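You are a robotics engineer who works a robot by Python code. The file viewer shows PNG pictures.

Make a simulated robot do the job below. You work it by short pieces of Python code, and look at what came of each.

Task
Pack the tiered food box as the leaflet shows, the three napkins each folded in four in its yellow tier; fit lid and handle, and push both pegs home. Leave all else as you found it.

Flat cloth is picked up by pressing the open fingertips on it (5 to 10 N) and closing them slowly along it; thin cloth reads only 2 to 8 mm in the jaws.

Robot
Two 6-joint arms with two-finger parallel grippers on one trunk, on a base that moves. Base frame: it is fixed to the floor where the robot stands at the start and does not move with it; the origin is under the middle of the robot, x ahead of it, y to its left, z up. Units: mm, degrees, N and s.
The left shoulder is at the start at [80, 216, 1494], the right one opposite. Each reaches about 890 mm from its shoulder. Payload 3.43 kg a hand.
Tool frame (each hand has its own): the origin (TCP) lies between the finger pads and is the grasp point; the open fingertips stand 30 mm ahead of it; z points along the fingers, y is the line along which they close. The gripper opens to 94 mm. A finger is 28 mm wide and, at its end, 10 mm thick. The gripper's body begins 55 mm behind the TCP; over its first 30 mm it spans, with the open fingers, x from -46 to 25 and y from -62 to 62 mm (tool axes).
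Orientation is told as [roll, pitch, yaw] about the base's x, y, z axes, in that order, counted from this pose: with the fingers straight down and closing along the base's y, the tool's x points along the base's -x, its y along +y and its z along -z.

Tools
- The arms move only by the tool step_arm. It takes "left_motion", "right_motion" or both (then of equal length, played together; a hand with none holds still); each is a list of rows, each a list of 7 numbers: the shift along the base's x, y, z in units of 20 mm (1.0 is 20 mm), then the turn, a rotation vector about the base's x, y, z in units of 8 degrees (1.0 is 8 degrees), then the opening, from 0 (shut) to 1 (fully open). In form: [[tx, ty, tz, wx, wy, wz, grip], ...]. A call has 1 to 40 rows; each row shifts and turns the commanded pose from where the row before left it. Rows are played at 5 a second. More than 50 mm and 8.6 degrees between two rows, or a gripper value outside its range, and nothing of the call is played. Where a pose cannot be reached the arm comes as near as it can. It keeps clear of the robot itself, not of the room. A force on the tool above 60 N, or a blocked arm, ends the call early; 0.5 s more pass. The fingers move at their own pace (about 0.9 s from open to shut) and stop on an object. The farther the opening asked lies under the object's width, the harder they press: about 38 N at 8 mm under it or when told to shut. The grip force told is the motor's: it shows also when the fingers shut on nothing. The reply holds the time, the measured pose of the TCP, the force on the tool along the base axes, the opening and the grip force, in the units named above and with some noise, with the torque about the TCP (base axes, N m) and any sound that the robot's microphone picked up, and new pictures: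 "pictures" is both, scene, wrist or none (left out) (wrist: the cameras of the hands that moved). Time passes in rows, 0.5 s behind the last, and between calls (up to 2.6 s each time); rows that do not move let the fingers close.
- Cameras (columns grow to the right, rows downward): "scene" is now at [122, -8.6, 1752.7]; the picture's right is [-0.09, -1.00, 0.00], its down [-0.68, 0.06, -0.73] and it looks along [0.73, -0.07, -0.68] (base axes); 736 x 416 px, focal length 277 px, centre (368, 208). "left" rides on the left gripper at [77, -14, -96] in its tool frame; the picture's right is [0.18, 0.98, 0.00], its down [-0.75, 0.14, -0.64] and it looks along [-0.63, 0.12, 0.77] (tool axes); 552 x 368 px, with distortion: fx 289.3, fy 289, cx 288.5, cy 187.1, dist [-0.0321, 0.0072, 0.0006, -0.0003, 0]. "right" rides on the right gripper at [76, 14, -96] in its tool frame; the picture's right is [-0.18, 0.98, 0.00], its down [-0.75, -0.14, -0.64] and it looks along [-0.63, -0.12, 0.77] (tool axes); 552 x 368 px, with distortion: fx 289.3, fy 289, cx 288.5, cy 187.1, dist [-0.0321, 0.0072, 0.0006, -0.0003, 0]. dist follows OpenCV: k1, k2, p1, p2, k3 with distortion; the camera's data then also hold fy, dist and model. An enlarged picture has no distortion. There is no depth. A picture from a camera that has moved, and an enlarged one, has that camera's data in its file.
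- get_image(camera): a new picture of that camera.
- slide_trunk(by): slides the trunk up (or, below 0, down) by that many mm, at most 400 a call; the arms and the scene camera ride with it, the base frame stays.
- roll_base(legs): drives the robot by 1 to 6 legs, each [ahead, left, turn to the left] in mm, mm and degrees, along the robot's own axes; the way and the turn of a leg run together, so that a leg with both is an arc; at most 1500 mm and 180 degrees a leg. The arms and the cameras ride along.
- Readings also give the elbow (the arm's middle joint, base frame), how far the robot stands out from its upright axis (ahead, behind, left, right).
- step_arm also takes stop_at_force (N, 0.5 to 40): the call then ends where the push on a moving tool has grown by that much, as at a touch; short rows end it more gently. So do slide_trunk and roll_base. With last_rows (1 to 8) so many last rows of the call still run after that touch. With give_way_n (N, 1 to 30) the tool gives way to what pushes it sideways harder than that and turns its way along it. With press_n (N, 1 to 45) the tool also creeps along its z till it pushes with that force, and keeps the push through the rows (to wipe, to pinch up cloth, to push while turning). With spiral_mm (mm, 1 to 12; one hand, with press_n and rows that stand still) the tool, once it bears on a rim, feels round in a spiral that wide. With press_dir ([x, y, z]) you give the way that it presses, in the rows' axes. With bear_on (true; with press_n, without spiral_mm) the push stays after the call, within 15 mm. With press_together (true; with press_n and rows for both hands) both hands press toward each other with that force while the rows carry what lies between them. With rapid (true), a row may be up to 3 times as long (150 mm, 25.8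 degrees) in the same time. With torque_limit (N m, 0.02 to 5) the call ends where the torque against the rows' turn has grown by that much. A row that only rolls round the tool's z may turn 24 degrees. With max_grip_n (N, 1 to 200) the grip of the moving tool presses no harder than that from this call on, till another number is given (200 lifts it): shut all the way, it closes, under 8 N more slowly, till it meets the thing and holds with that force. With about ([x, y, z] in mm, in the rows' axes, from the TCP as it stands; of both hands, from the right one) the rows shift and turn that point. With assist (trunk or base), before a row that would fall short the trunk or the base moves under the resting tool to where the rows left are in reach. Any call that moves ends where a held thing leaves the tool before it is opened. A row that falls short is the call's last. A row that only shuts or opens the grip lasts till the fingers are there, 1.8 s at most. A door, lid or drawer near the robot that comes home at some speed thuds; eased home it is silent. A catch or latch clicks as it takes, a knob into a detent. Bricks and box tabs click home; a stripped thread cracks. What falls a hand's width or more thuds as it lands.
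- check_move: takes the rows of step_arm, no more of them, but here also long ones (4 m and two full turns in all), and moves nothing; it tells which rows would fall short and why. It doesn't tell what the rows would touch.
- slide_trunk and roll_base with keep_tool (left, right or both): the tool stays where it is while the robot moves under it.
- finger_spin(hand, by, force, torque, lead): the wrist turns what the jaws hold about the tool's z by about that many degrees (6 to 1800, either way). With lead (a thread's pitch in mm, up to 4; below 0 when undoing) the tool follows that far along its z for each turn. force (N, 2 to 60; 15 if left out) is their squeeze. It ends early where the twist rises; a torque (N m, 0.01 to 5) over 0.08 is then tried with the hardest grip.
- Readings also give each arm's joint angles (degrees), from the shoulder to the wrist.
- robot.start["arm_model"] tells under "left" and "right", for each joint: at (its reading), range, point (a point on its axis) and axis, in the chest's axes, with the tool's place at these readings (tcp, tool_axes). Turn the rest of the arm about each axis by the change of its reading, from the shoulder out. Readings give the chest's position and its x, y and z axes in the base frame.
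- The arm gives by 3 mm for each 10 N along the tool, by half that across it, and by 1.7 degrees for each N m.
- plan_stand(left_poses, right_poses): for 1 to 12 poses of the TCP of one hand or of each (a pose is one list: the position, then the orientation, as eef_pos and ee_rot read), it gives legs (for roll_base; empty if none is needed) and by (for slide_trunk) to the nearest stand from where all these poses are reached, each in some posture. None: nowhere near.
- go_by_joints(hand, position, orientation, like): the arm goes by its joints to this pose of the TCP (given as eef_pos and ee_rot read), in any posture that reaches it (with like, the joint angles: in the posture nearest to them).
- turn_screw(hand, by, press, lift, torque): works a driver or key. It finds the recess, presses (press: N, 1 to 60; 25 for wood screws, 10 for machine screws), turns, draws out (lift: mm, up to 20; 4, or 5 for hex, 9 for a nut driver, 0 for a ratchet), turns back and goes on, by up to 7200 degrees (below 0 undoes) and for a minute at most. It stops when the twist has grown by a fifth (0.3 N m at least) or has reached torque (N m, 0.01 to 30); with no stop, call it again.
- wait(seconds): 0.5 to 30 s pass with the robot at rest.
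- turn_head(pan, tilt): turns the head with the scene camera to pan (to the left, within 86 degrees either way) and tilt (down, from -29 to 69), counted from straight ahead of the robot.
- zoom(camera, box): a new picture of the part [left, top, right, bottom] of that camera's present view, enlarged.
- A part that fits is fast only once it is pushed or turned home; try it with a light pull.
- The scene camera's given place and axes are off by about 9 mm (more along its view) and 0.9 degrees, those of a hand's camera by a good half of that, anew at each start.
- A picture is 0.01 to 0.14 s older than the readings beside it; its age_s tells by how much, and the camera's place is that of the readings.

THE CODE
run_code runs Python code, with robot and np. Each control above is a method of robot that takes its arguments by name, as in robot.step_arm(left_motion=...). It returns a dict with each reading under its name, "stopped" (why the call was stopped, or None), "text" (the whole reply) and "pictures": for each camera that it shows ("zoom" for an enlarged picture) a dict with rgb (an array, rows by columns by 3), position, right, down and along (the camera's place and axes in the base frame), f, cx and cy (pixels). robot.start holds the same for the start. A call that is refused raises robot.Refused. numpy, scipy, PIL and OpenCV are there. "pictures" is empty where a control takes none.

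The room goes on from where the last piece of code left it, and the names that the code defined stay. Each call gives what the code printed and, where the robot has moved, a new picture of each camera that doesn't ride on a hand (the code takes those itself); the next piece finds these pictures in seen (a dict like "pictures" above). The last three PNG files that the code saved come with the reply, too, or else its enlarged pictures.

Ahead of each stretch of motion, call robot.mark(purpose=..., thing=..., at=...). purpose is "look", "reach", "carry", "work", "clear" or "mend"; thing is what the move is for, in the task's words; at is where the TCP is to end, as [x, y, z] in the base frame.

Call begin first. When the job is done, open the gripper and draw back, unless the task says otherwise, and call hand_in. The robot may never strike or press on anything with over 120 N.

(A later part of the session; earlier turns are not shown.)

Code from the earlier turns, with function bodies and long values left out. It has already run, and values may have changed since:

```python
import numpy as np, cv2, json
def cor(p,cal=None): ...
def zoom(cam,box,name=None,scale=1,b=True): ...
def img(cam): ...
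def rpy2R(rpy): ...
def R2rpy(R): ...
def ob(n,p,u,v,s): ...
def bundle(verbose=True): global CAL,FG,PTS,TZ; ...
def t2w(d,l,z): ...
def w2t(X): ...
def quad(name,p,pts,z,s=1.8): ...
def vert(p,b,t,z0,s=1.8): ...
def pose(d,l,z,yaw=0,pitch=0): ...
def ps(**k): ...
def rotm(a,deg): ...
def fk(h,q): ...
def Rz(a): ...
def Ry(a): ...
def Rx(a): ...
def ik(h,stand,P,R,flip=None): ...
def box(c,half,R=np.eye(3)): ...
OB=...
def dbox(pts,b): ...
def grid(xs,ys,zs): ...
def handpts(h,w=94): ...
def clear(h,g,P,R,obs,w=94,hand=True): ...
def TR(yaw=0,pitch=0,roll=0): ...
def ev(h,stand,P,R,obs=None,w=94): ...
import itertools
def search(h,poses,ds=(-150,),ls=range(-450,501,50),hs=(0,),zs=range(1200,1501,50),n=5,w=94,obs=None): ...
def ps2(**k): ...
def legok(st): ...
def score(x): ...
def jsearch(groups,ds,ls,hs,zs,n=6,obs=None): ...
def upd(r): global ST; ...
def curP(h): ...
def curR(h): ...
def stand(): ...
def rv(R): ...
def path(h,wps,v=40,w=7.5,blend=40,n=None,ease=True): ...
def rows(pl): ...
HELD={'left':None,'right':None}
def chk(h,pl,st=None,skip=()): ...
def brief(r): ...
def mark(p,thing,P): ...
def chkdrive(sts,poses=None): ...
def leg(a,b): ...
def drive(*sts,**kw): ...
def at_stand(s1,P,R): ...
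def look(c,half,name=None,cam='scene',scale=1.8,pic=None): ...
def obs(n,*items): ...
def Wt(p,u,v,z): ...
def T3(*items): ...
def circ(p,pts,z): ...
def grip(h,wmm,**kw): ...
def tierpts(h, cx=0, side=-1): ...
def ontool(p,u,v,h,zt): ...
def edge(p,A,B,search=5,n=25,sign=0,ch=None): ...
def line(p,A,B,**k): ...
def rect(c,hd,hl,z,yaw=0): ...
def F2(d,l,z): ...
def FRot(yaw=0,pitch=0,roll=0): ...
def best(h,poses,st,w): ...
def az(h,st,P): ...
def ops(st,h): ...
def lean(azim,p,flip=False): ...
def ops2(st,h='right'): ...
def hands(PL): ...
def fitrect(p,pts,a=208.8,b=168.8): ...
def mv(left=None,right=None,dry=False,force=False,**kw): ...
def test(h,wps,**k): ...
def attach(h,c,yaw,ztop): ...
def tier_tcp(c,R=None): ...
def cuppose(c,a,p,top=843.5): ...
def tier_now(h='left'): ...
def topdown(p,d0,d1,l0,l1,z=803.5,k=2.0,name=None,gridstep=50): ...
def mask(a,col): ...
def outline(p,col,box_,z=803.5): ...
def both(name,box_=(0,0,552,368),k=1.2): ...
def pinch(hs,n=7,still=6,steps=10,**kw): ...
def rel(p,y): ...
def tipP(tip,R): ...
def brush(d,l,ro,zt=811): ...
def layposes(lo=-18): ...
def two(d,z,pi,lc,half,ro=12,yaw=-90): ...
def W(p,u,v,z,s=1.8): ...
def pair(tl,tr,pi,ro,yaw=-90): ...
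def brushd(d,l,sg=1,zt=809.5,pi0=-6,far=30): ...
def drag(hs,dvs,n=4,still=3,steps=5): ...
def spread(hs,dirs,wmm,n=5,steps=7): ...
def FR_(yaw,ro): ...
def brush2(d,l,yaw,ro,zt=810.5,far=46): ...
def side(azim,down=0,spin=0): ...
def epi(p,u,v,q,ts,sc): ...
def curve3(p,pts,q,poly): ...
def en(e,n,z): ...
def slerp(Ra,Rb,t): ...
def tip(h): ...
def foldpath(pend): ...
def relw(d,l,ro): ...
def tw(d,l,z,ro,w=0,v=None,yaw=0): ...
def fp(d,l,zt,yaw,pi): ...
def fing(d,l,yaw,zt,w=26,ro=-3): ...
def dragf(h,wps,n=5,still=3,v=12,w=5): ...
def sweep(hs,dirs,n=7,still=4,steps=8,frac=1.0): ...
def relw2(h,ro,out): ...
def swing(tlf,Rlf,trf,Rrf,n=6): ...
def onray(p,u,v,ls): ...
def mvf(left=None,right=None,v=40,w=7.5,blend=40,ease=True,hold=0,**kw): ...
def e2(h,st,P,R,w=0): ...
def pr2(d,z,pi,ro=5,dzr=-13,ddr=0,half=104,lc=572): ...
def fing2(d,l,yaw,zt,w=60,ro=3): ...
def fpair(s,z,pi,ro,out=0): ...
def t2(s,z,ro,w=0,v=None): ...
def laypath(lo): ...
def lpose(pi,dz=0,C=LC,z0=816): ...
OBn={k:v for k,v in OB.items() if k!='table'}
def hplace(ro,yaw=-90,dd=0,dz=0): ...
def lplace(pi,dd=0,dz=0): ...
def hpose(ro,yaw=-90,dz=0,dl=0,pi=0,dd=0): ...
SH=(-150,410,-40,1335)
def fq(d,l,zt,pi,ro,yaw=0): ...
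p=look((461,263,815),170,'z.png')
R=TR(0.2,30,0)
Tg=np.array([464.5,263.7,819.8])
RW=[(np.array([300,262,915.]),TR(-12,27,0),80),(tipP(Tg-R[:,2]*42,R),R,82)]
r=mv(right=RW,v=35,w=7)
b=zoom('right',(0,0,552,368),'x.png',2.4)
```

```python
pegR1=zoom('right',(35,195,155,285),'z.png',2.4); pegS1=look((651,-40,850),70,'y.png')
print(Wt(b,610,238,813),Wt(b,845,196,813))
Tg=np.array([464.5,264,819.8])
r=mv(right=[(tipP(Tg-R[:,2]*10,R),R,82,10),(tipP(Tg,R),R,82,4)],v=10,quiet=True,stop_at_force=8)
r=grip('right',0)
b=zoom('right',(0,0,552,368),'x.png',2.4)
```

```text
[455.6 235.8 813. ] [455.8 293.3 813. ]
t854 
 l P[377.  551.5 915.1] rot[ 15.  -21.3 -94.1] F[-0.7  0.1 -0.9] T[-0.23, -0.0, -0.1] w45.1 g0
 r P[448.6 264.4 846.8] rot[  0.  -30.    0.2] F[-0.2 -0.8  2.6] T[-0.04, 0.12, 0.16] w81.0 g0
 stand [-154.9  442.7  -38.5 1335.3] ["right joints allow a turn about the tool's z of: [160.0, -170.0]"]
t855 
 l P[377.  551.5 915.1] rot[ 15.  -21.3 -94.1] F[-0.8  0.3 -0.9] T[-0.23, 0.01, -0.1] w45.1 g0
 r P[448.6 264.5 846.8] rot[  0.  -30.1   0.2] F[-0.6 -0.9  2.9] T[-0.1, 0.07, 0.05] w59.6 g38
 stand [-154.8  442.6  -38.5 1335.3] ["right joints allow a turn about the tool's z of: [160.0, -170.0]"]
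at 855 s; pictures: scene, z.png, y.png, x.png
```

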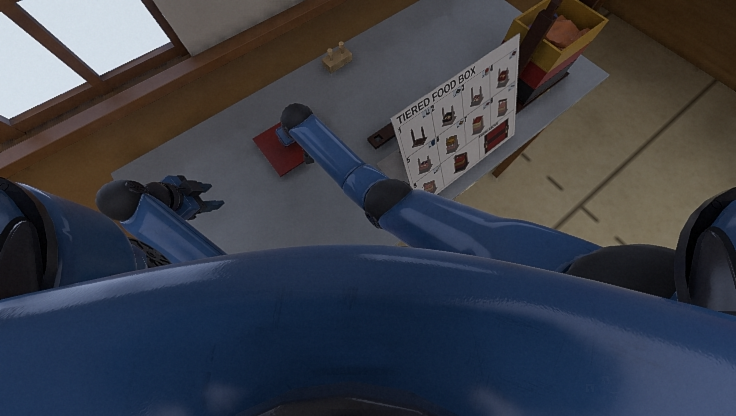

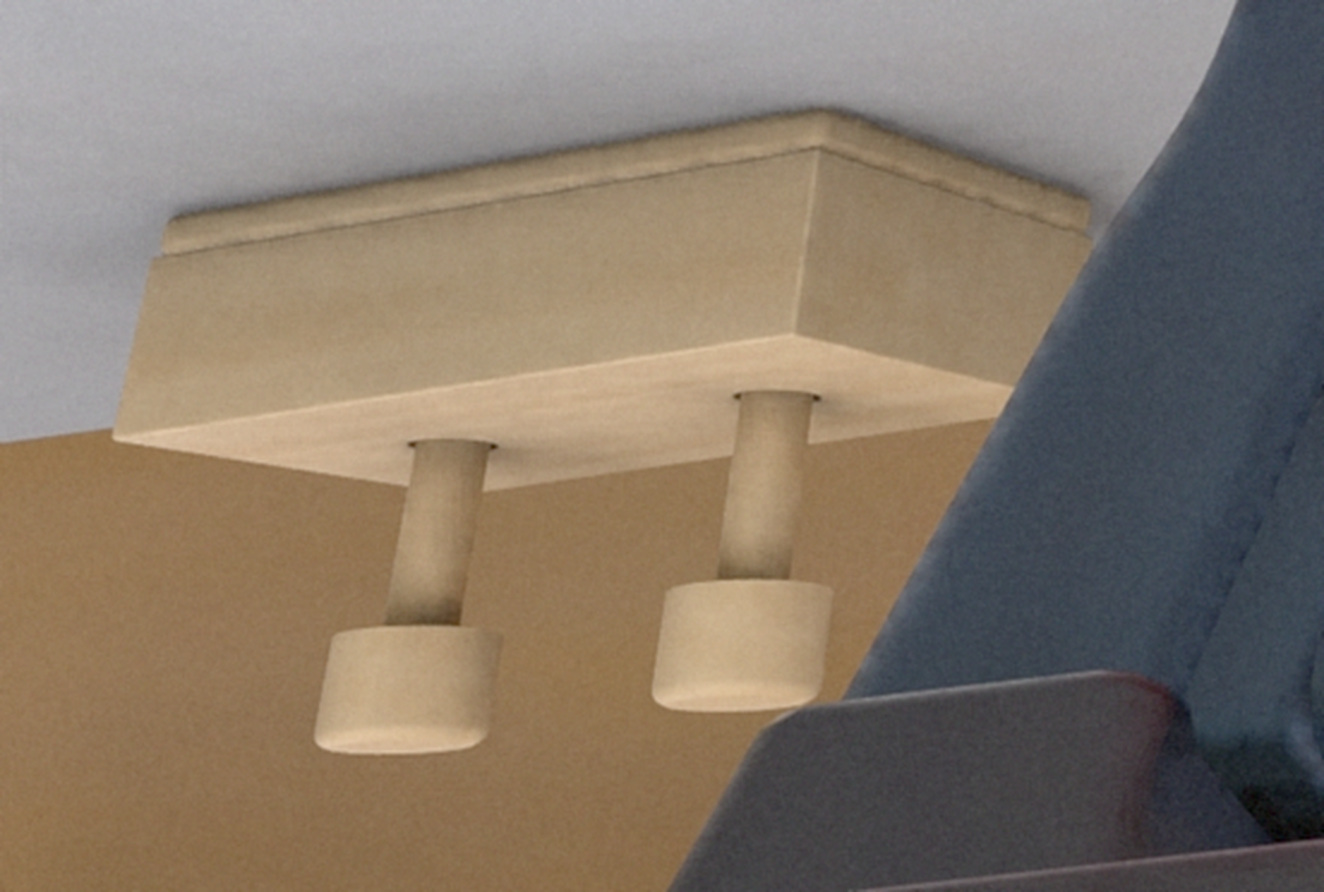

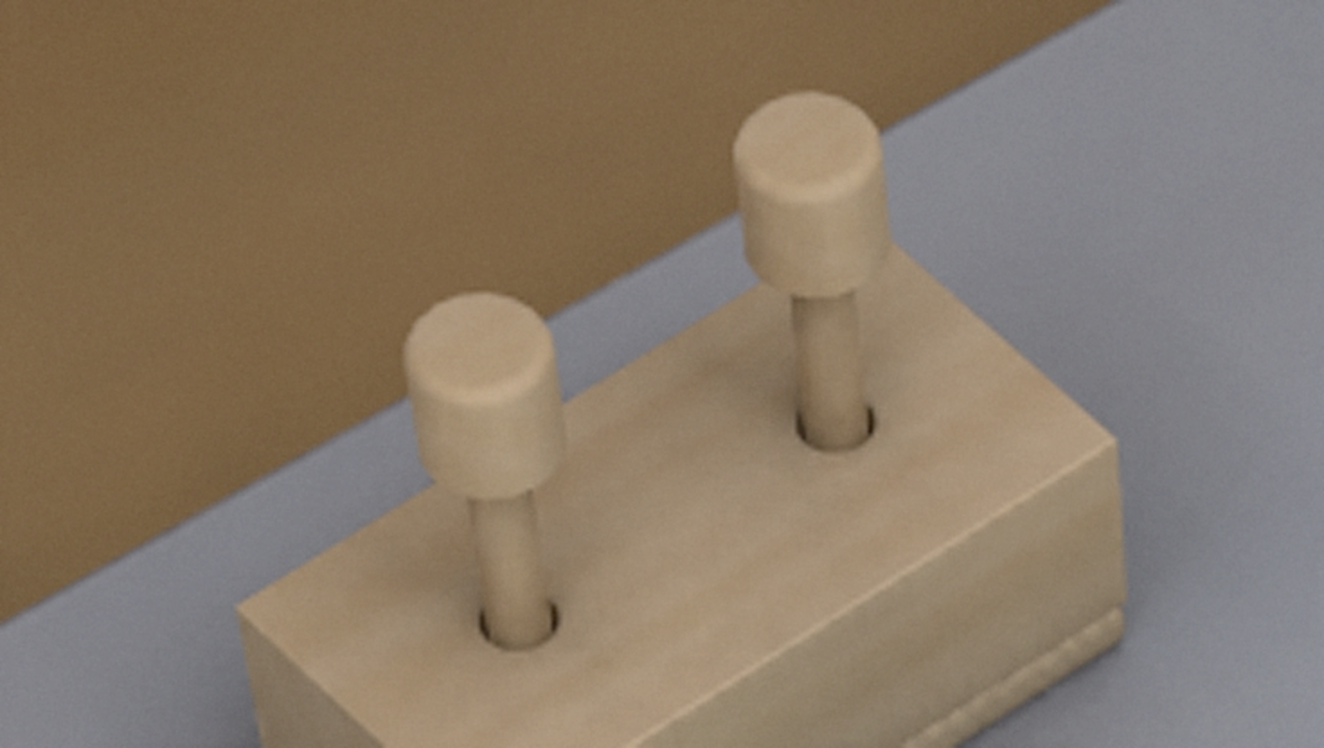

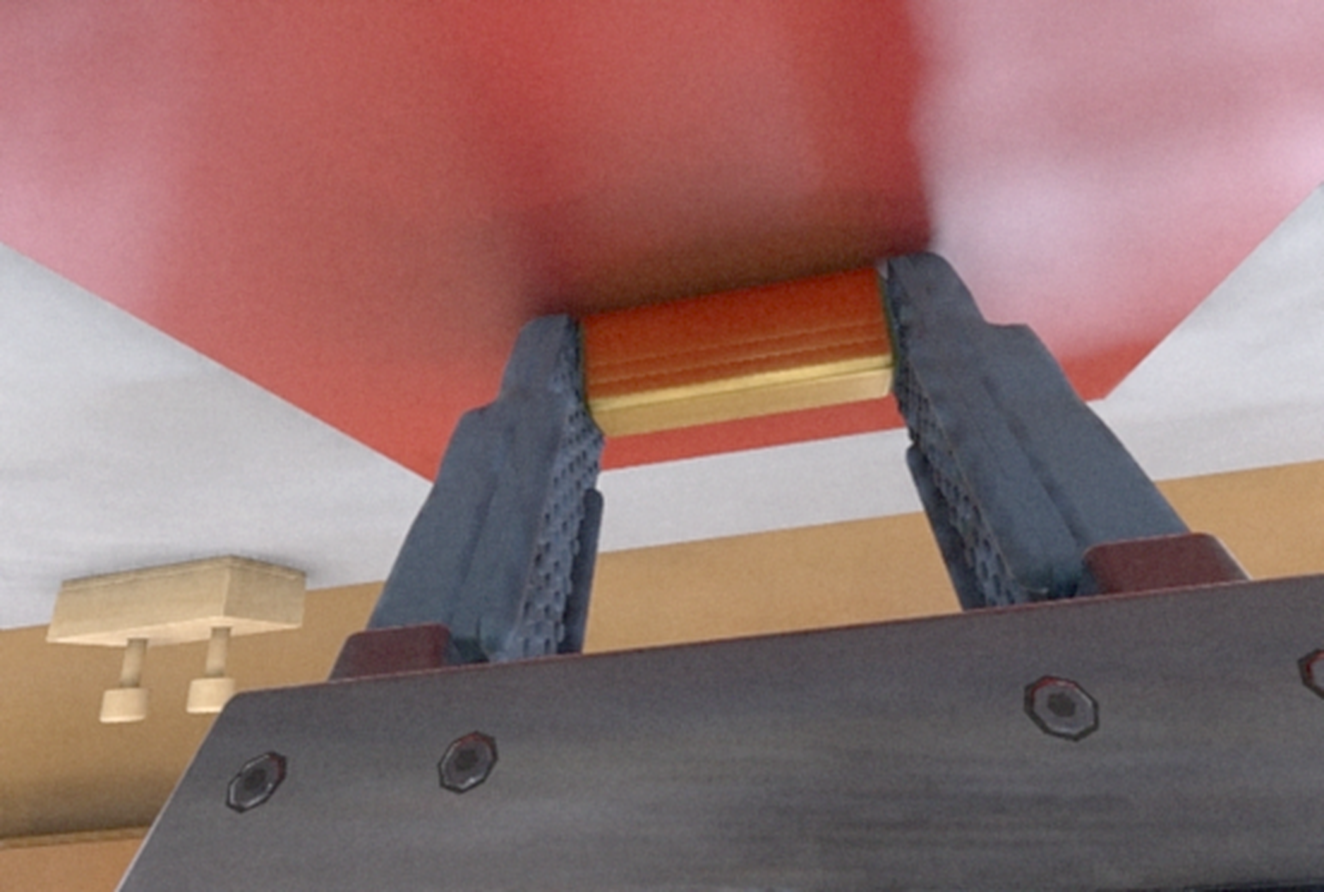

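```python
lidref=zoom('right',(0,0,552,368))
P0,R0=curP('right'),curR('right'); LIDR=R0.T@Rz(0.2); LIDP=R0.T@(np.array([461.5,264.4,813])-P0); print(LIDP)
pts=np.array([[x,y,z] for x in np.linspace(-84.5,84.5,7) for y in np.linspace(-104.5,104.5,9) for z in(0,-10.5)])
HELD['right']=pts@LIDR.T+LIDP
def lid(d,l,z,yaw,pi=0,ro=0):
    R=Rz(yaw)@Ry(-pi)@Rx(ro)@LIDR.T; return np.array([d,l,z])-R@LIDP,R
def axisdist(PL,h='right'):
    s=stand(); return round(min(np.hypot(*((HELD[h]@x[1].T+x[0])[:,:2]-s[:2]).T).min() for x in PL))
for name,wp in [('a',[lid(461,264,850,0),lid(250,275,870,-10),lid(80,245,870,-30),lid(-10,170,870,-45),lid(-75,50,870,-55),lid(-100,-10,870,-55)]),
                ('b',[lid(461,264,850,0),lid(250,275,870,-5),lid(80,245,870,-10),lid(-20,190,870,-15),lid(-70,50,870,-20),lid(-85,-20,870,-25)])]:
    RW=[(*x,0) for x in wp]
    PL=mv(right=RW,v=25,w=5,dry=True); print(name,axisdist(PL['right']))
```

```text
[ 5.8 -0.2 35.7]
right rows 31 clear (-1, 'held-leaf', 26) margin 2 D 653 qend [28.0, -32.0, 0.0, 142.0, 6.0, -80.0, -11.0]
right hand would fall short: row 29, 30, 31 (row 29: the arm would meet the robot's body; short by 11.0 mm and 0.0 degrees; no clear posture reaches the last pose from here; it does with the base -71.0 mm ahead and 71.0 to the left; it does with the tool turned by [-10.0, 9.0, -8.0] degrees about the base axes; with assist the robot looks for a place from which the rows are in reach)
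a 209
right rows 32 clear (2, 'held-leaf', 21) margin 0 D 653 qend [41.0, -23.0, 0.0, 137.0, 24.0, -95.0, -48.0]
right hand would fall short: row 27, 28, 29, 30, 31, 32 (row 27: the arm would meet the robot's body; short by 24.0 mm and 1.0 degrees; no clear posture reaches the last pose from here; it does with the base 0.0 mm ahead and 100.0 to the left; it does with the tool turned by [3.0, 15.0, 0.0] degrees about the base axes; with assist the robot looks for a place from which the rows are in reach)
b 157
at 855 s; pictures: scene, 1570_zoom.png
```

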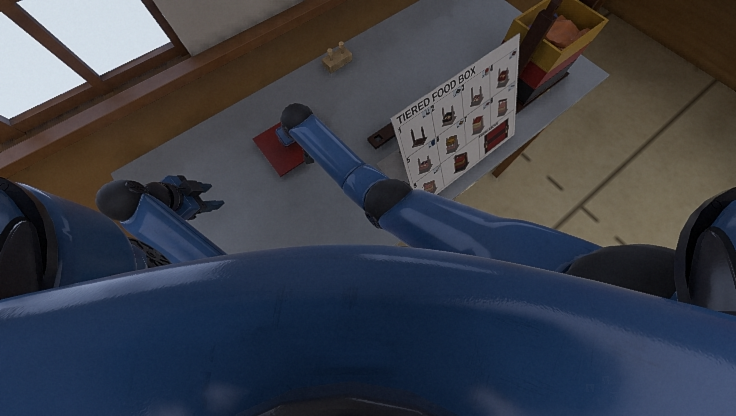

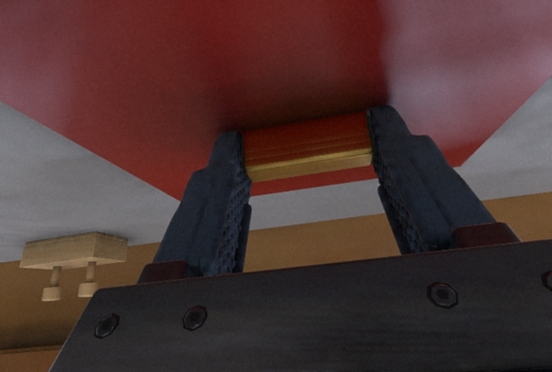

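```python
RW=[(*lid(461,264,825,0),0,6),(*lid(440,266,862,0),0,16),(*lid(250,280,872,-10),0),(*lid(95,290,872,-22),0)]
PL=mv(right=RW,v=28,w=5,dry=True); print(axisdist(PL['right']))
PRp=PL['right'][-1]
def armpts(h,P,R,w,st=None):
    st=st or stand(); g=max(ik(h,st,P,R),key=lambda s:s[1])[2]; t=np.linspace(0,1,10)[:,None]; p_,r_=handpts(h,w)
    X=np.vstack([p_@R.T+P,g['F']+(g['W']-g['F'])*t,g['S']+(g['U']-g['S'])*t,[g['E']]]); rr=np.r_[r_,np.full(10,48),np.full(10,58),58]
    if HELD[h] is not None: X=np.vstack([X,HELD[h]@R.T+P]); rr=np.r_[rr,np.zeros(len(HELD[h]))]
    return X,rr
def armdist(a,b_): return round((np.linalg.norm(a[0][:,None]-b_[0][None],axis=2)-a[1][:,None]-b_[1][None]).min())
A_=armpts('right',PRp[0],PRp[1],60)
for dz,dl,dd in((0,0,0),(45,0,10),(50,150,30),(60,300,30),(70,450,40)):
    P_,R_=hpose(-25,dz=dz,dl=dl,pi=-5,dd=dd); print(armdist(A_,armpts('left',P_,R_,62)),ev('left',stand(),P_,R_,OBn,62))
```

```text
right rows 19 clear (37, 'table', 0) margin 15 D 653 qend [-66.0, -15.0, 0.0, 132.0, -22.0, -95.0, 43.0]
right hand would fall short: row 18, 19 (row 18: the arm would meet the robot's body; short by 12.0 mm and 1.0 degrees; no clear posture reaches the last pose from here; it does with the base 0.0 mm ahead and 100.0 to the left; it does with the tool turned by [3.0, 15.0, 0.0] degrees about the base axes; with assist the robot looks for a place from which the rows are in reach)
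204
47 {'q': [-24.0, 48.0, 0.0, 31.0, 18.0, -60.0, -33.0], 'm': 29, 'c': 26, 'k': 'leaf', 'D': 675}
41 {'q': [-23.0, 46.0, 0.0, 43.0, 17.0, -70.0, -30.0], 'm': 41, 'c': 31, 'k': 'leaf', 'D': 660}
39 {'q': [-13.0, 23.0, 0.0, 84.0, 19.0, -90.0, -35.0], 'm': 25, 'c': 83, 'k': 'leafback', 'D': 554}
81 {'q': [1.0, 7.0, 0.0, 109.0, 23.0, -102.0, -44.0], 'm': 13, 'c': 168, 'k': 'leaf', 'D': 458}
96 {'q': [24.0, -1.0, 0.0, 120.0, 28.0, -114.0, -62.0], 'm': 1, 'c': 294, 'k': 'leaf', 'D': 405}
at 855 s; pictures: scene
```

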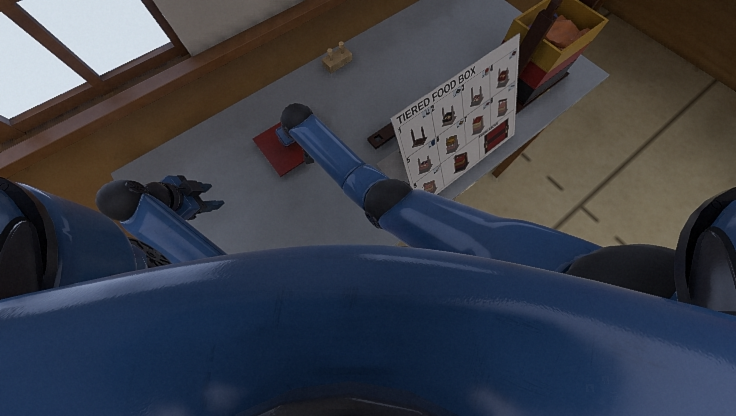

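```python
LA=[armpts('left',*hpose(-25,dz=dz,dl=dl,pi=-5,dd=dd),62) for dz,dl,dd in((0,0,0),(45,0,10),(50,80,20),(50,150,30),(60,300,30))]
res=[]
for d,l,z,yaw in itertools.product((20,45,70,95),(200,225,250,275),(850,),(0,-15,-30,-45,-60)):
    P_,R_=lid(d,l,z,yaw); e=ev('right',stand(),P_,R_,OBn,60)
    if e is None: continue
    cl=min(dbox(HELD['right']@R_.T+P_,OB['leaf']).min(),e['c']); A_=armpts('right',P_,R_,60); ad=min(armdist(A_,x) for x in LA)
    res.append((round(min(cl,ad-10)),round(cl),ad,e['m'],(d,l,z,yaw)))
res.sort(key=lambda x:-x[0]); n=0
for x in res[:25]:
    RW=[(*lid(440,266,862,0),0),(*lid(250,280,862,x[4][3]*.4),0),(*lid(*x[4]),0)]
    t=robot.check_move(right_motion=rows(path('right',RW,v=35,w=6)))['text']; print(x,'OK' if 'every row' in t else t[:70])
```

```text
(62, 62, 103, 8, (20, 275, 850, 0)) OK
(62, 62, 94, 10, (45, 275, 850, 0)) OK
(62, 62, 78, 12, (70, 275, 850, 0)) OK
(59, 77, 69, 2, (20, 275, 850, -60)) right hand would fall short: row 9, 10, 11, 12, 13, 14, 15 (row 9: the
(57, 57, 80, 10, (20, 275, 850, -45)) right hand would fall short: row 11, 12, 13, 14, 15 (row 11: the arm w
(56, 56, 79, 5, (20, 250, 850, -60)) right hand would fall short: row 11, 12, 13, 14, 15 (row 11: the arm w
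(54, 54, 66, 14, (70, 275, 850, -15)) OK
(49, 49, 87, 11, (45, 275, 850, -15)) right hand would fall short: row 14, 15 (row 14: the arm would meet th
(47, 62, 57, 15, (95, 275, 850, 0)) OK
(45, 45, 57, 6, (45, 250, 850, -60)) right hand would fall short: row 11, 12, 13, 14, 15 (row 11: the arm w
(43, 43, 101, 9, (20, 275, 850, -15)) right hand would fall short: row 14, 15 (row 14: the arm would meet th
(41, 41, 93, 13, (20, 250, 850, -45)) right hand would fall short: row 12, 13, 14, 15 (row 12: the arm would
(41, 41, 61, 11, (45, 275, 850, -45)) right hand would fall short: row 11, 12, 13, 14, 15 (row 11: the arm w
(38, 38, 56, 16, (95, 250, 850, -15)) OK
(37, 37, 109, 7, (20, 250, 850, 0)) OK
(37, 37, 94, 12, (20, 275, 850, -30)) right hand would fall short: row 12, 13, 14, 15 (row 12: the arm would
(36, 36, 101, 9, (45, 250, 850, 0)) OK
(36, 64, 46, 3, (45, 275, 850, -60)) right hand would fall short: row 10, 11, 12, 13, 14, 15 (row 10: the a
(36, 36, 86, 12, (70, 250, 850, 0)) OK
(36, 36, 53, 17, (70, 275, 850, -30)) right hand would fall short: row 13, 14 (row 13: the arm would meet th
(36, 36, 67, 14, (95, 250, 850, 0)) OK
(35, 35, 91, 8, (20, 225, 850, -60)) right hand would fall short: row 13, 14, 15 (row 13: the arm would mee
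(35, 61, 45, 17, (95, 275, 850, -15)) OK
(33, 33, 74, 14, (45, 275, 850, -30)) right hand would fall short: row 13, 14, 15 (row 13: the arm would mee
(33, 33, 76, 13, (70, 250, 850, -15)) OK
at 855 s; pictures: scene
```

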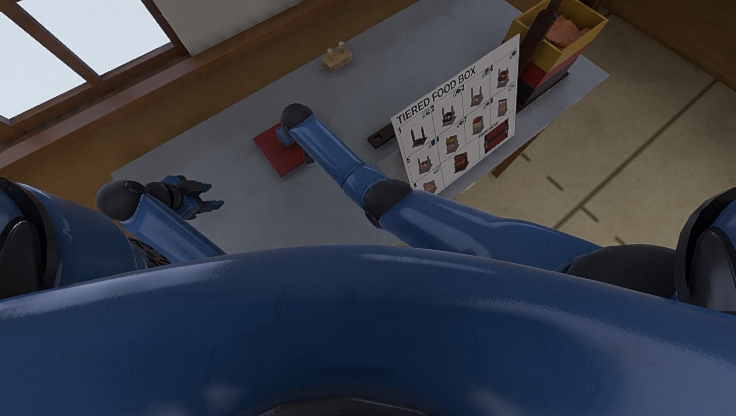

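```python
RW=[(*lid(461,264,825,0),0,6),(*lid(440,266,858,0),0,16),(*lid(88,266,858,0),0)]
mark('carry','lid',RW[-1][0])
r=mv(right=RW,v=30,w=5)
b=zoom('right',(0,0,552,368),'x.png',2.4)
p=look((298,30,815),130,'z.png')
print(np.abs(b['rgb'][60:220,200:400].astype(float)-lidref['rgb'][60:220,200:400]).mean())
```

```text
right rows 18 clear (37, 'table', 0) margin 13 D 653 qend [-50.0, -23.0, 0.0, 134.0, -6.0, -82.0, 11.0]
t859 
 l P[377.3 551.4 914.9] rot[ 15.  -21.3 -94. ] F[-1.9 -0.1 -0.6] T[-0.16, -0.1, -0.04] w45.1 g0
 r P[ 75.  266.1 890.6] rot[ -0.2 -30.    0. ] F[ 0.9  2.3 -3.6] T[-0.16, 0.29, -0.11] w59.6 g38
 stand [-154.5  442.4  -38.5 1335.3] ["right joints allow a turn about the tool's z of: [160.0, -180.0]"]
12.732302083333334
at 859 s; pictures: scene, x.png, z.png
```

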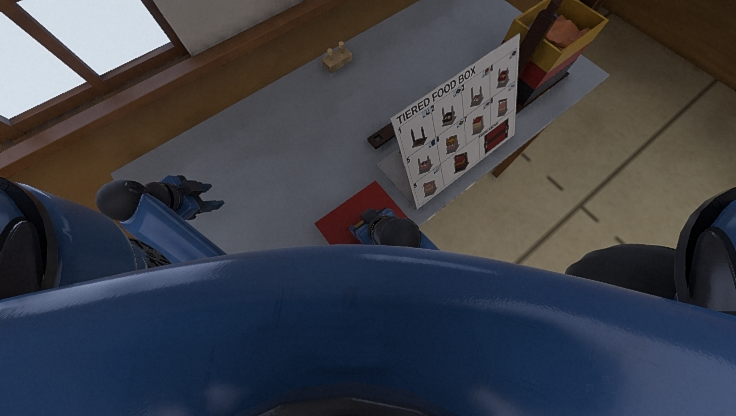

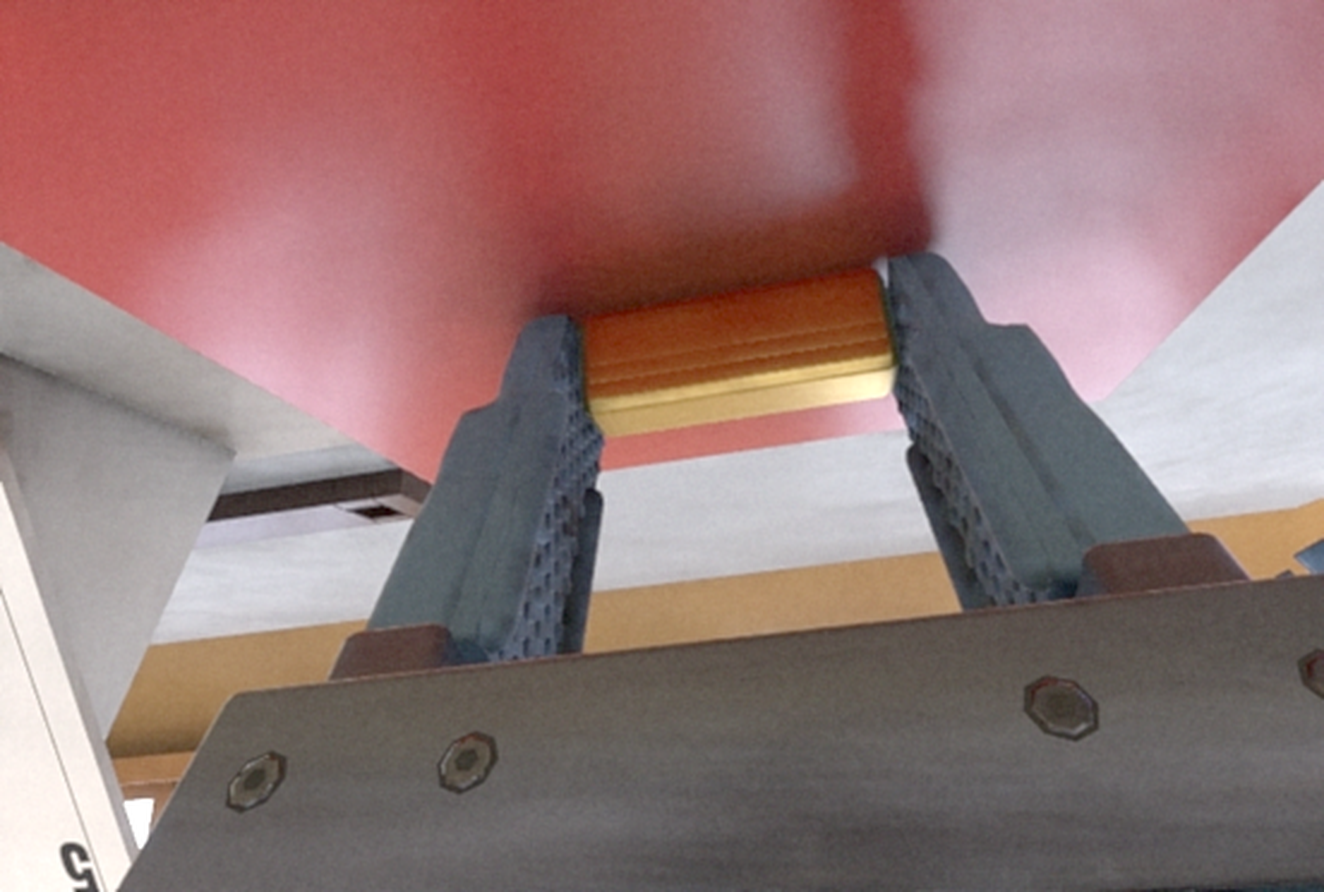

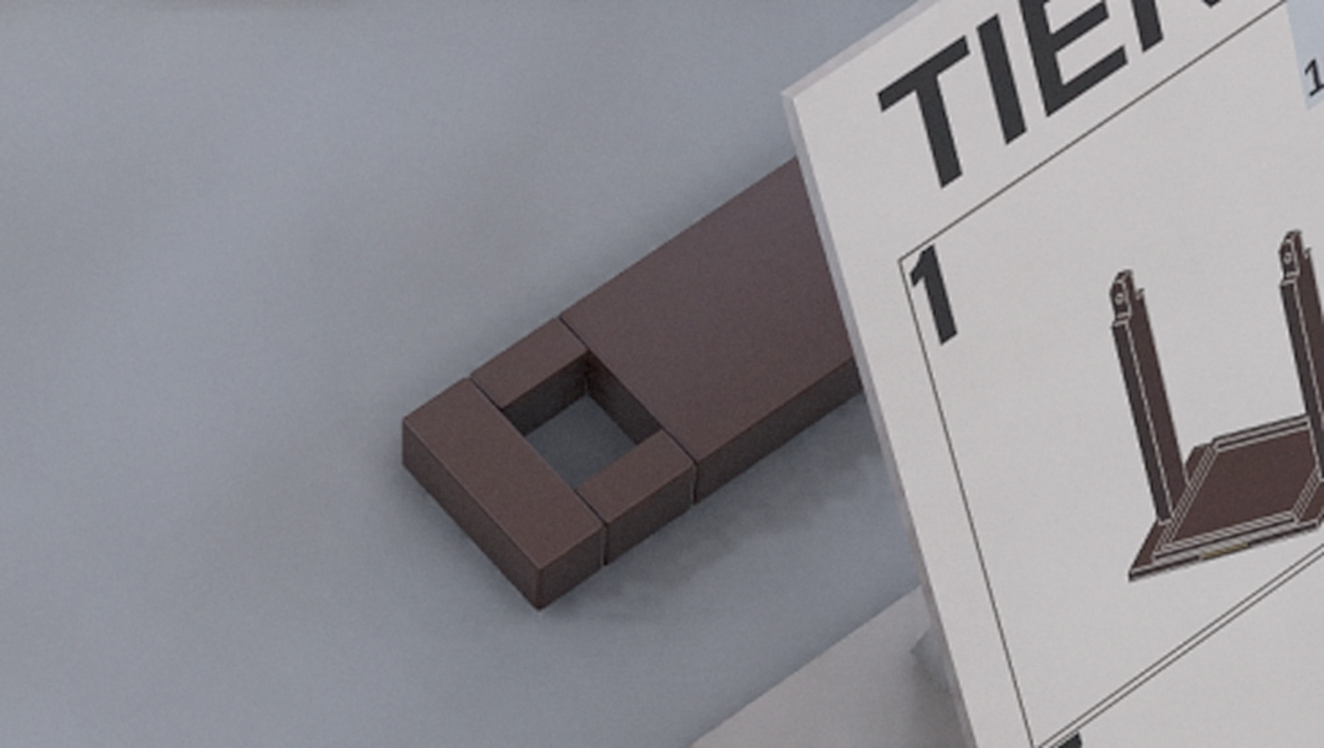

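```python
for uv in [(403,424),(541,569),(797,157),(860,356)]: print(Wt(p,*uv,817))
print('hole',[np.round(Wt(p,*uv,817),1) for uv in [(503,410),(590,353),(663,430),(577,489)]])
print('bottom',Wt(p,540,609,802.6),Wt(p,403,462,802.6))
def hp(dz,dl,dd,ro=-25,pi=-5): return hpose(ro,dz=dz,dl=dl,pi=pi,dd=dd)
LW=[(np.array([350,330,905.]),Ry(-6)@TR(-90,0,-24),55),(*hp(58,150,25),62),(*hp(42,35,4),62)]
PL=mv(left=LW,v=30,w=5,dry=True)
A_=armpts('right',curP('right'),curR('right'),60); print(min(armdist(A_,armpts('left',x[0],x[1],62)) for x in PL['left']))
```

```text
[319.  78. 817.]
[276.8  77.  817. ]
[320.7 -22.5 817. ]
[276.7  -2.5 817. ]
hole [array([309.7,  60.6, 817. ]), array([309.6,  39. , 817. ]), array([287. ,  38.8, 817. ]), array([286.7,  60.4, 817. ])]
bottom [276.8  76.8 802.6] [319.9  77.4 802.6]
left rows 21 clear (40, 'leafback', 21) margin 6 D 630 qend [-22.0, 37.0, 0.0, 58.0, 16.0, -76.0, -29.0]
every row is in reach
58
at 859 s; pictures: scene
```

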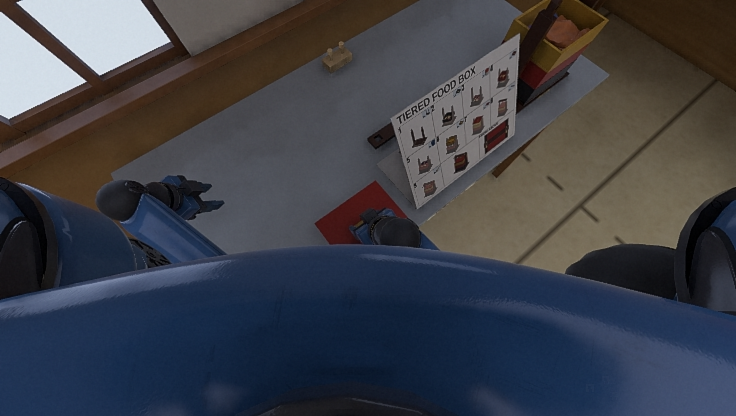

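```python
mark('reach','handle',hp(0,10,0)[0])
r=mv(left=LW[:2],v=32,w=5,quiet=True)
a=zoom('left',(0,0,552,368),'x.png',2.4); hA1=a
_=topdown(a,180,380,-260,110,name='y.png',k=3,z=817,gridstep=50)
```

```text
t863 
 l P[325.4  92.7 897.3] rot[ -5.5 -24.6 -87.8] F[ 0.4 -0.7 -2. ] T[-0.06, 0.27, -0.23] w62.2 g0
 r P[ 75.2 265.8 890.9] rot[ -0.2 -30.   -0.1] F[ 0.6  2.3 -3.9] T[-0.15, 0.22, -0.14] w59.6 g38
 stand [-154.4  442.4  -38.5 1335.3] ["left joints allow a turn about the tool's z of: [130.0, -200.0]"]
at 863 s; pictures: scene, x.png, y.png
```

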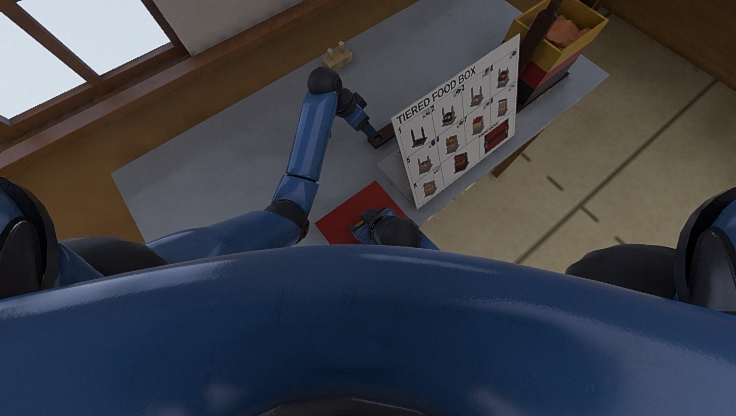

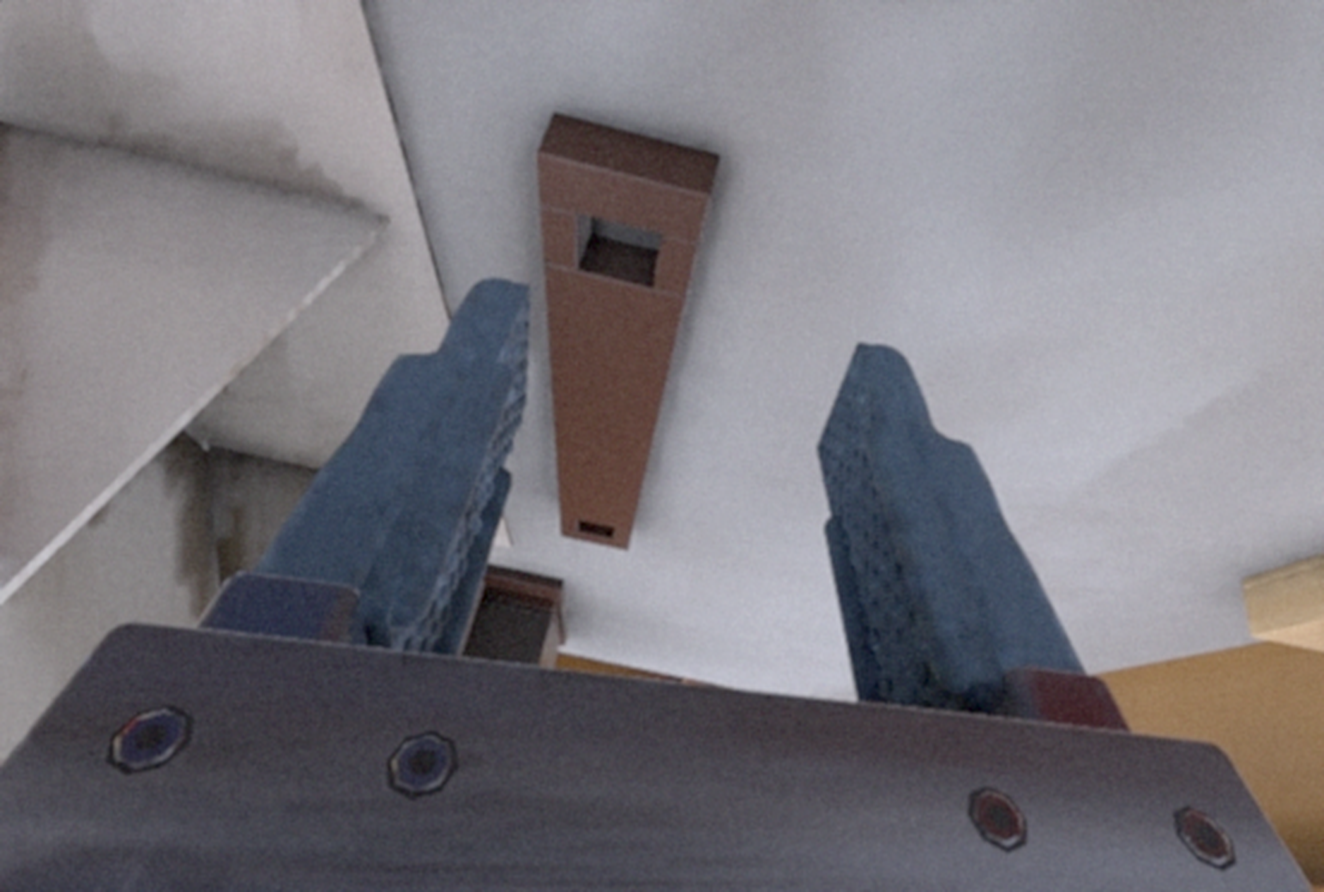

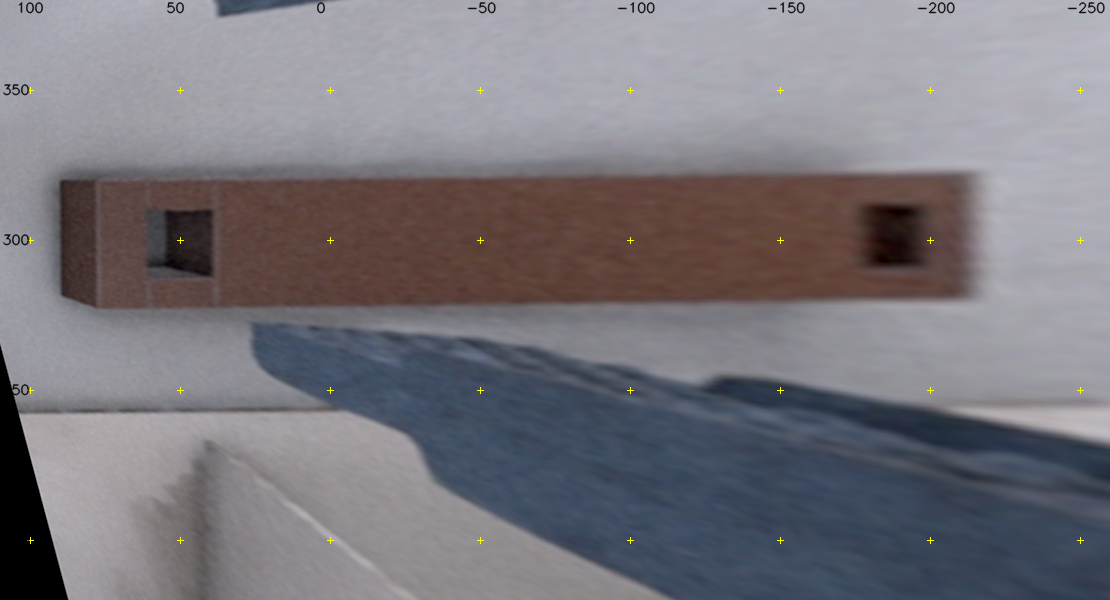

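```python
HC=np.array([300,-69.3,0])
def hp(dz,dl,dd,ro=-25,pi=-3):
    R=Rz(0.55)@Ry(-pi)@TR(-90,0,ro); return tipP(HC+[dd,dl,809.0+dz],R),R
for pi_ in(-2,-3,-4): print(ev('left',stand(),*hp(0,8,0,pi=pi_),OBn,60))
LW=[(*hp(36,45,3),60),(*hp(14,14,0.5),60,12),(*hp(0,8,0),60,4)]
PL=mv(left=LW,v=22,w=5,blend=15,dry=True)
print([(e['c'],e['k']) for x in PL['left'] for e in [ev('left',stand(),x[0],x[1],OBn,60)]])
```

```text
{'q': [-25.0, 43.0, 0.0, 40.0, 14.0, -62.0, -30.0], 'm': 38, 'c': 27, 'k': 'leaf', 'D': 665}
{'q': [-24.0, 44.0, 0.0, 39.0, 15.0, -62.0, -31.0], 'm': 37, 'c': 29, 'k': 'leaf', 'D': 666}
{'q': [-24.0, 45.0, 0.0, 37.0, 16.0, -62.0, -31.0], 'm': 35, 'c': 31, 'k': 'leaf', 'D': 668}
left rows 13 clear (25, 'table', 13) margin 23 D 666 qend [-24.0, 44.0, 0.0, 39.0, 15.0, -62.0, -31.0]
every row is in reach
[(79, 'leafback'), (73, 'leafback'), (62, 'leafback'), (54, 'leafback'), (49, 'leafback'), (45, 'leafback'), (41, 'leafback'), (38, 'leaf'), (34, 'leaf'), (30, 'leaf'), (29, 'leaf'), (29, 'leaf'), (29, 'leaf'), (29, 'leaf')]
at 863 s; pictures: scene
```

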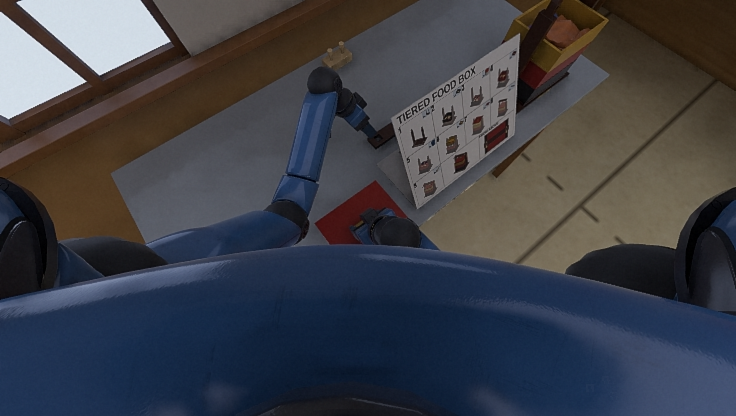

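```python
r=mv(left=[(*hp(38,50,3,pi=-3),60),(*hp(20,17,0.5,pi=-2),60,14)],v=22,w=5,blend=15,quiet=True)
a=zoom('left',(0,0,552,368),'x.png',2.4); p=look((240,80,1000),200,'z.png')
_=topdown(a,230,370,-260,60,name='y.png',k=3.5,z=817,gridstep=50)
```

```text
t865 
 l P[301.2 -39.2 856.4] rot[ -2.5 -25.4 -88.4] F[ 0.8  1.4 -2. ] T[-0.49, 0.21, -0.23] w59.2 g0
 r P[ 75.2 265.6 890.9] rot[ -0.2 -30.   -0.1] F[ 0.7  2.4 -3.8] T[-0.17, 0.22, -0.16] w59.6 g38
 stand [-154.4  442.1  -38.5 1335.3] ["left joints allow a turn about the tool's z of: [140.0, -200.0]"]
at 865 s; pictures: scene, x.png, z.png, y.png
```

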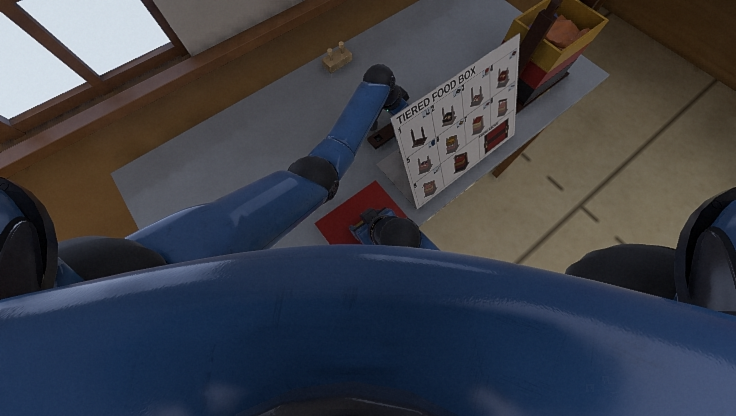

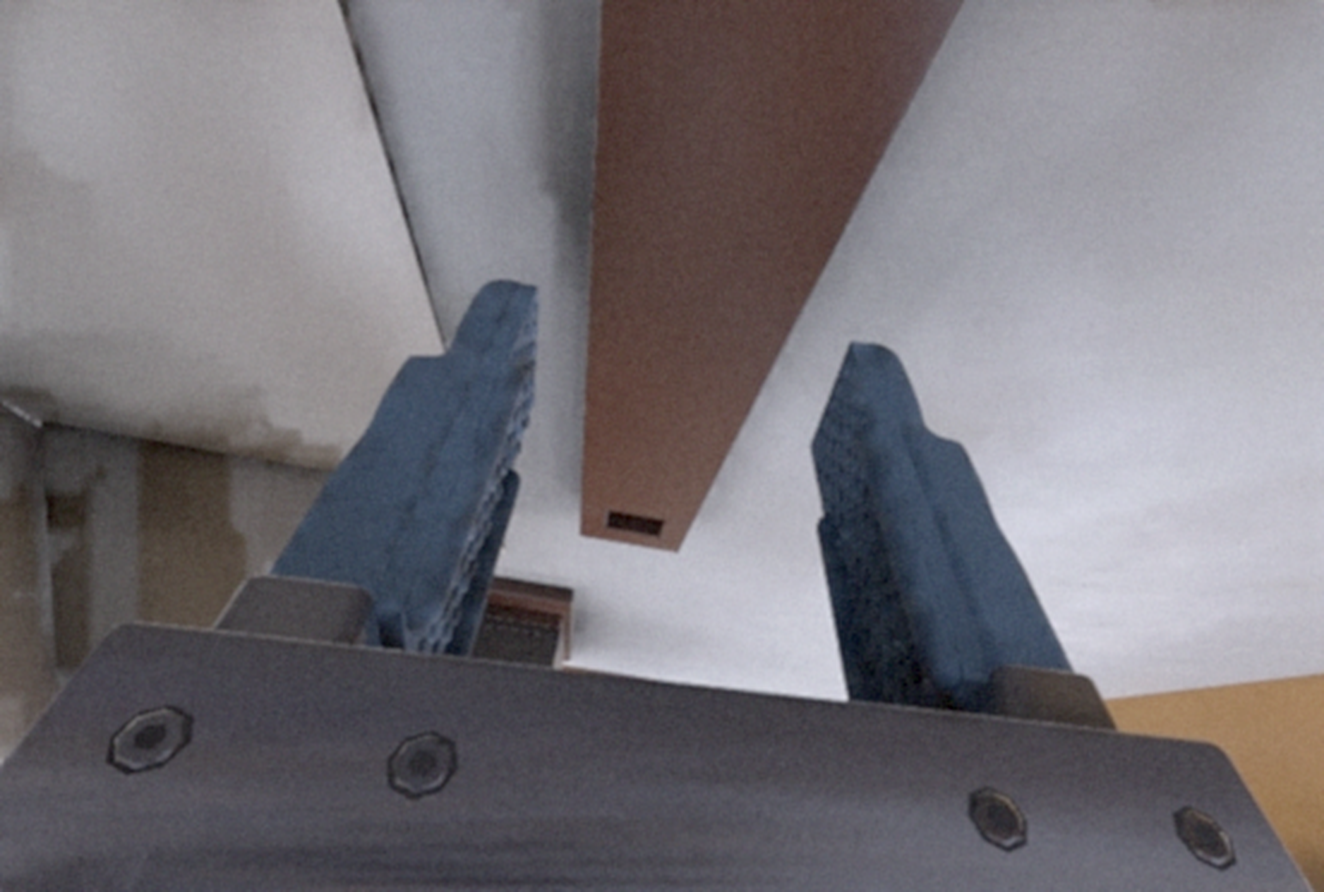

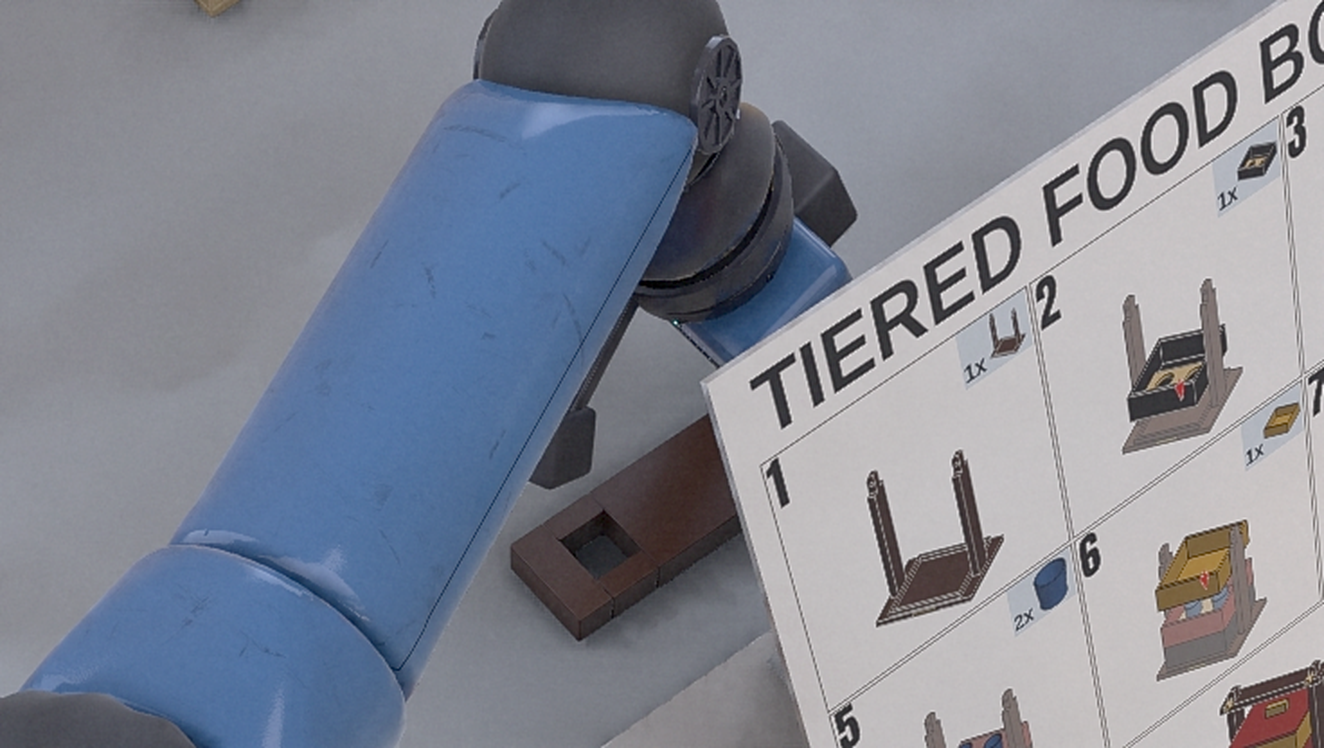

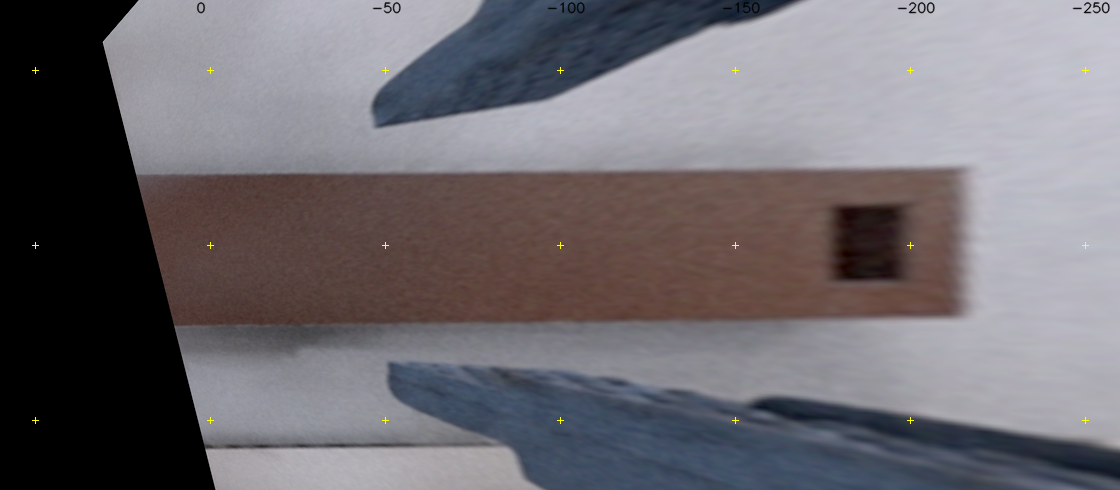

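```python
r=mv(left=[(*hp(0,8,-0.5,pi=-2),60,5)],v=6,quiet=True,stop_at_force=8)
r=grip('left',0)
a=zoom('left',(0,0,552,368),'x.png',2.4); hdlref=a
```

```text
t867 
 l P[300.5 -48.3 835.7] rot[ -2.2 -25.  -88.5] F[-0.4  0.7 -1.6] T[-0.28, 0.04, -0.25] w59.2 g0
 r P[ 75.2 265.7 890.9] rot[ -0.2 -30.   -0.1] F[ 0.6  2.4 -3.9] T[-0.16, 0.2, -0.15] w59.6 g38
 stand [-154.3  442.2  -38.5 1335.3] ["left joints allow a turn about the tool's z of: [140.0, -200.0]"]
t868 
 l P[300.3 -48.5 835.6] rot[ -2.1 -25.  -88.6] F[ 0.3 -0.3 -0.5] T[-0.01, 0.02, -0.36] w43.3 g38
 r P[ 75.2 265.8 890.9] rot[ -0.2 -30.    0. ] F[ 0.6  2.4 -3.8] T[-0.17, 0.22, -0.14] w59.6 g38
 stand [-154.4  442.3  -38.5 1335.3] ["left joints allow a turn about the tool's z of: [140.0, -200.0]"]
at 868 s; pictures: scene, x.png
```

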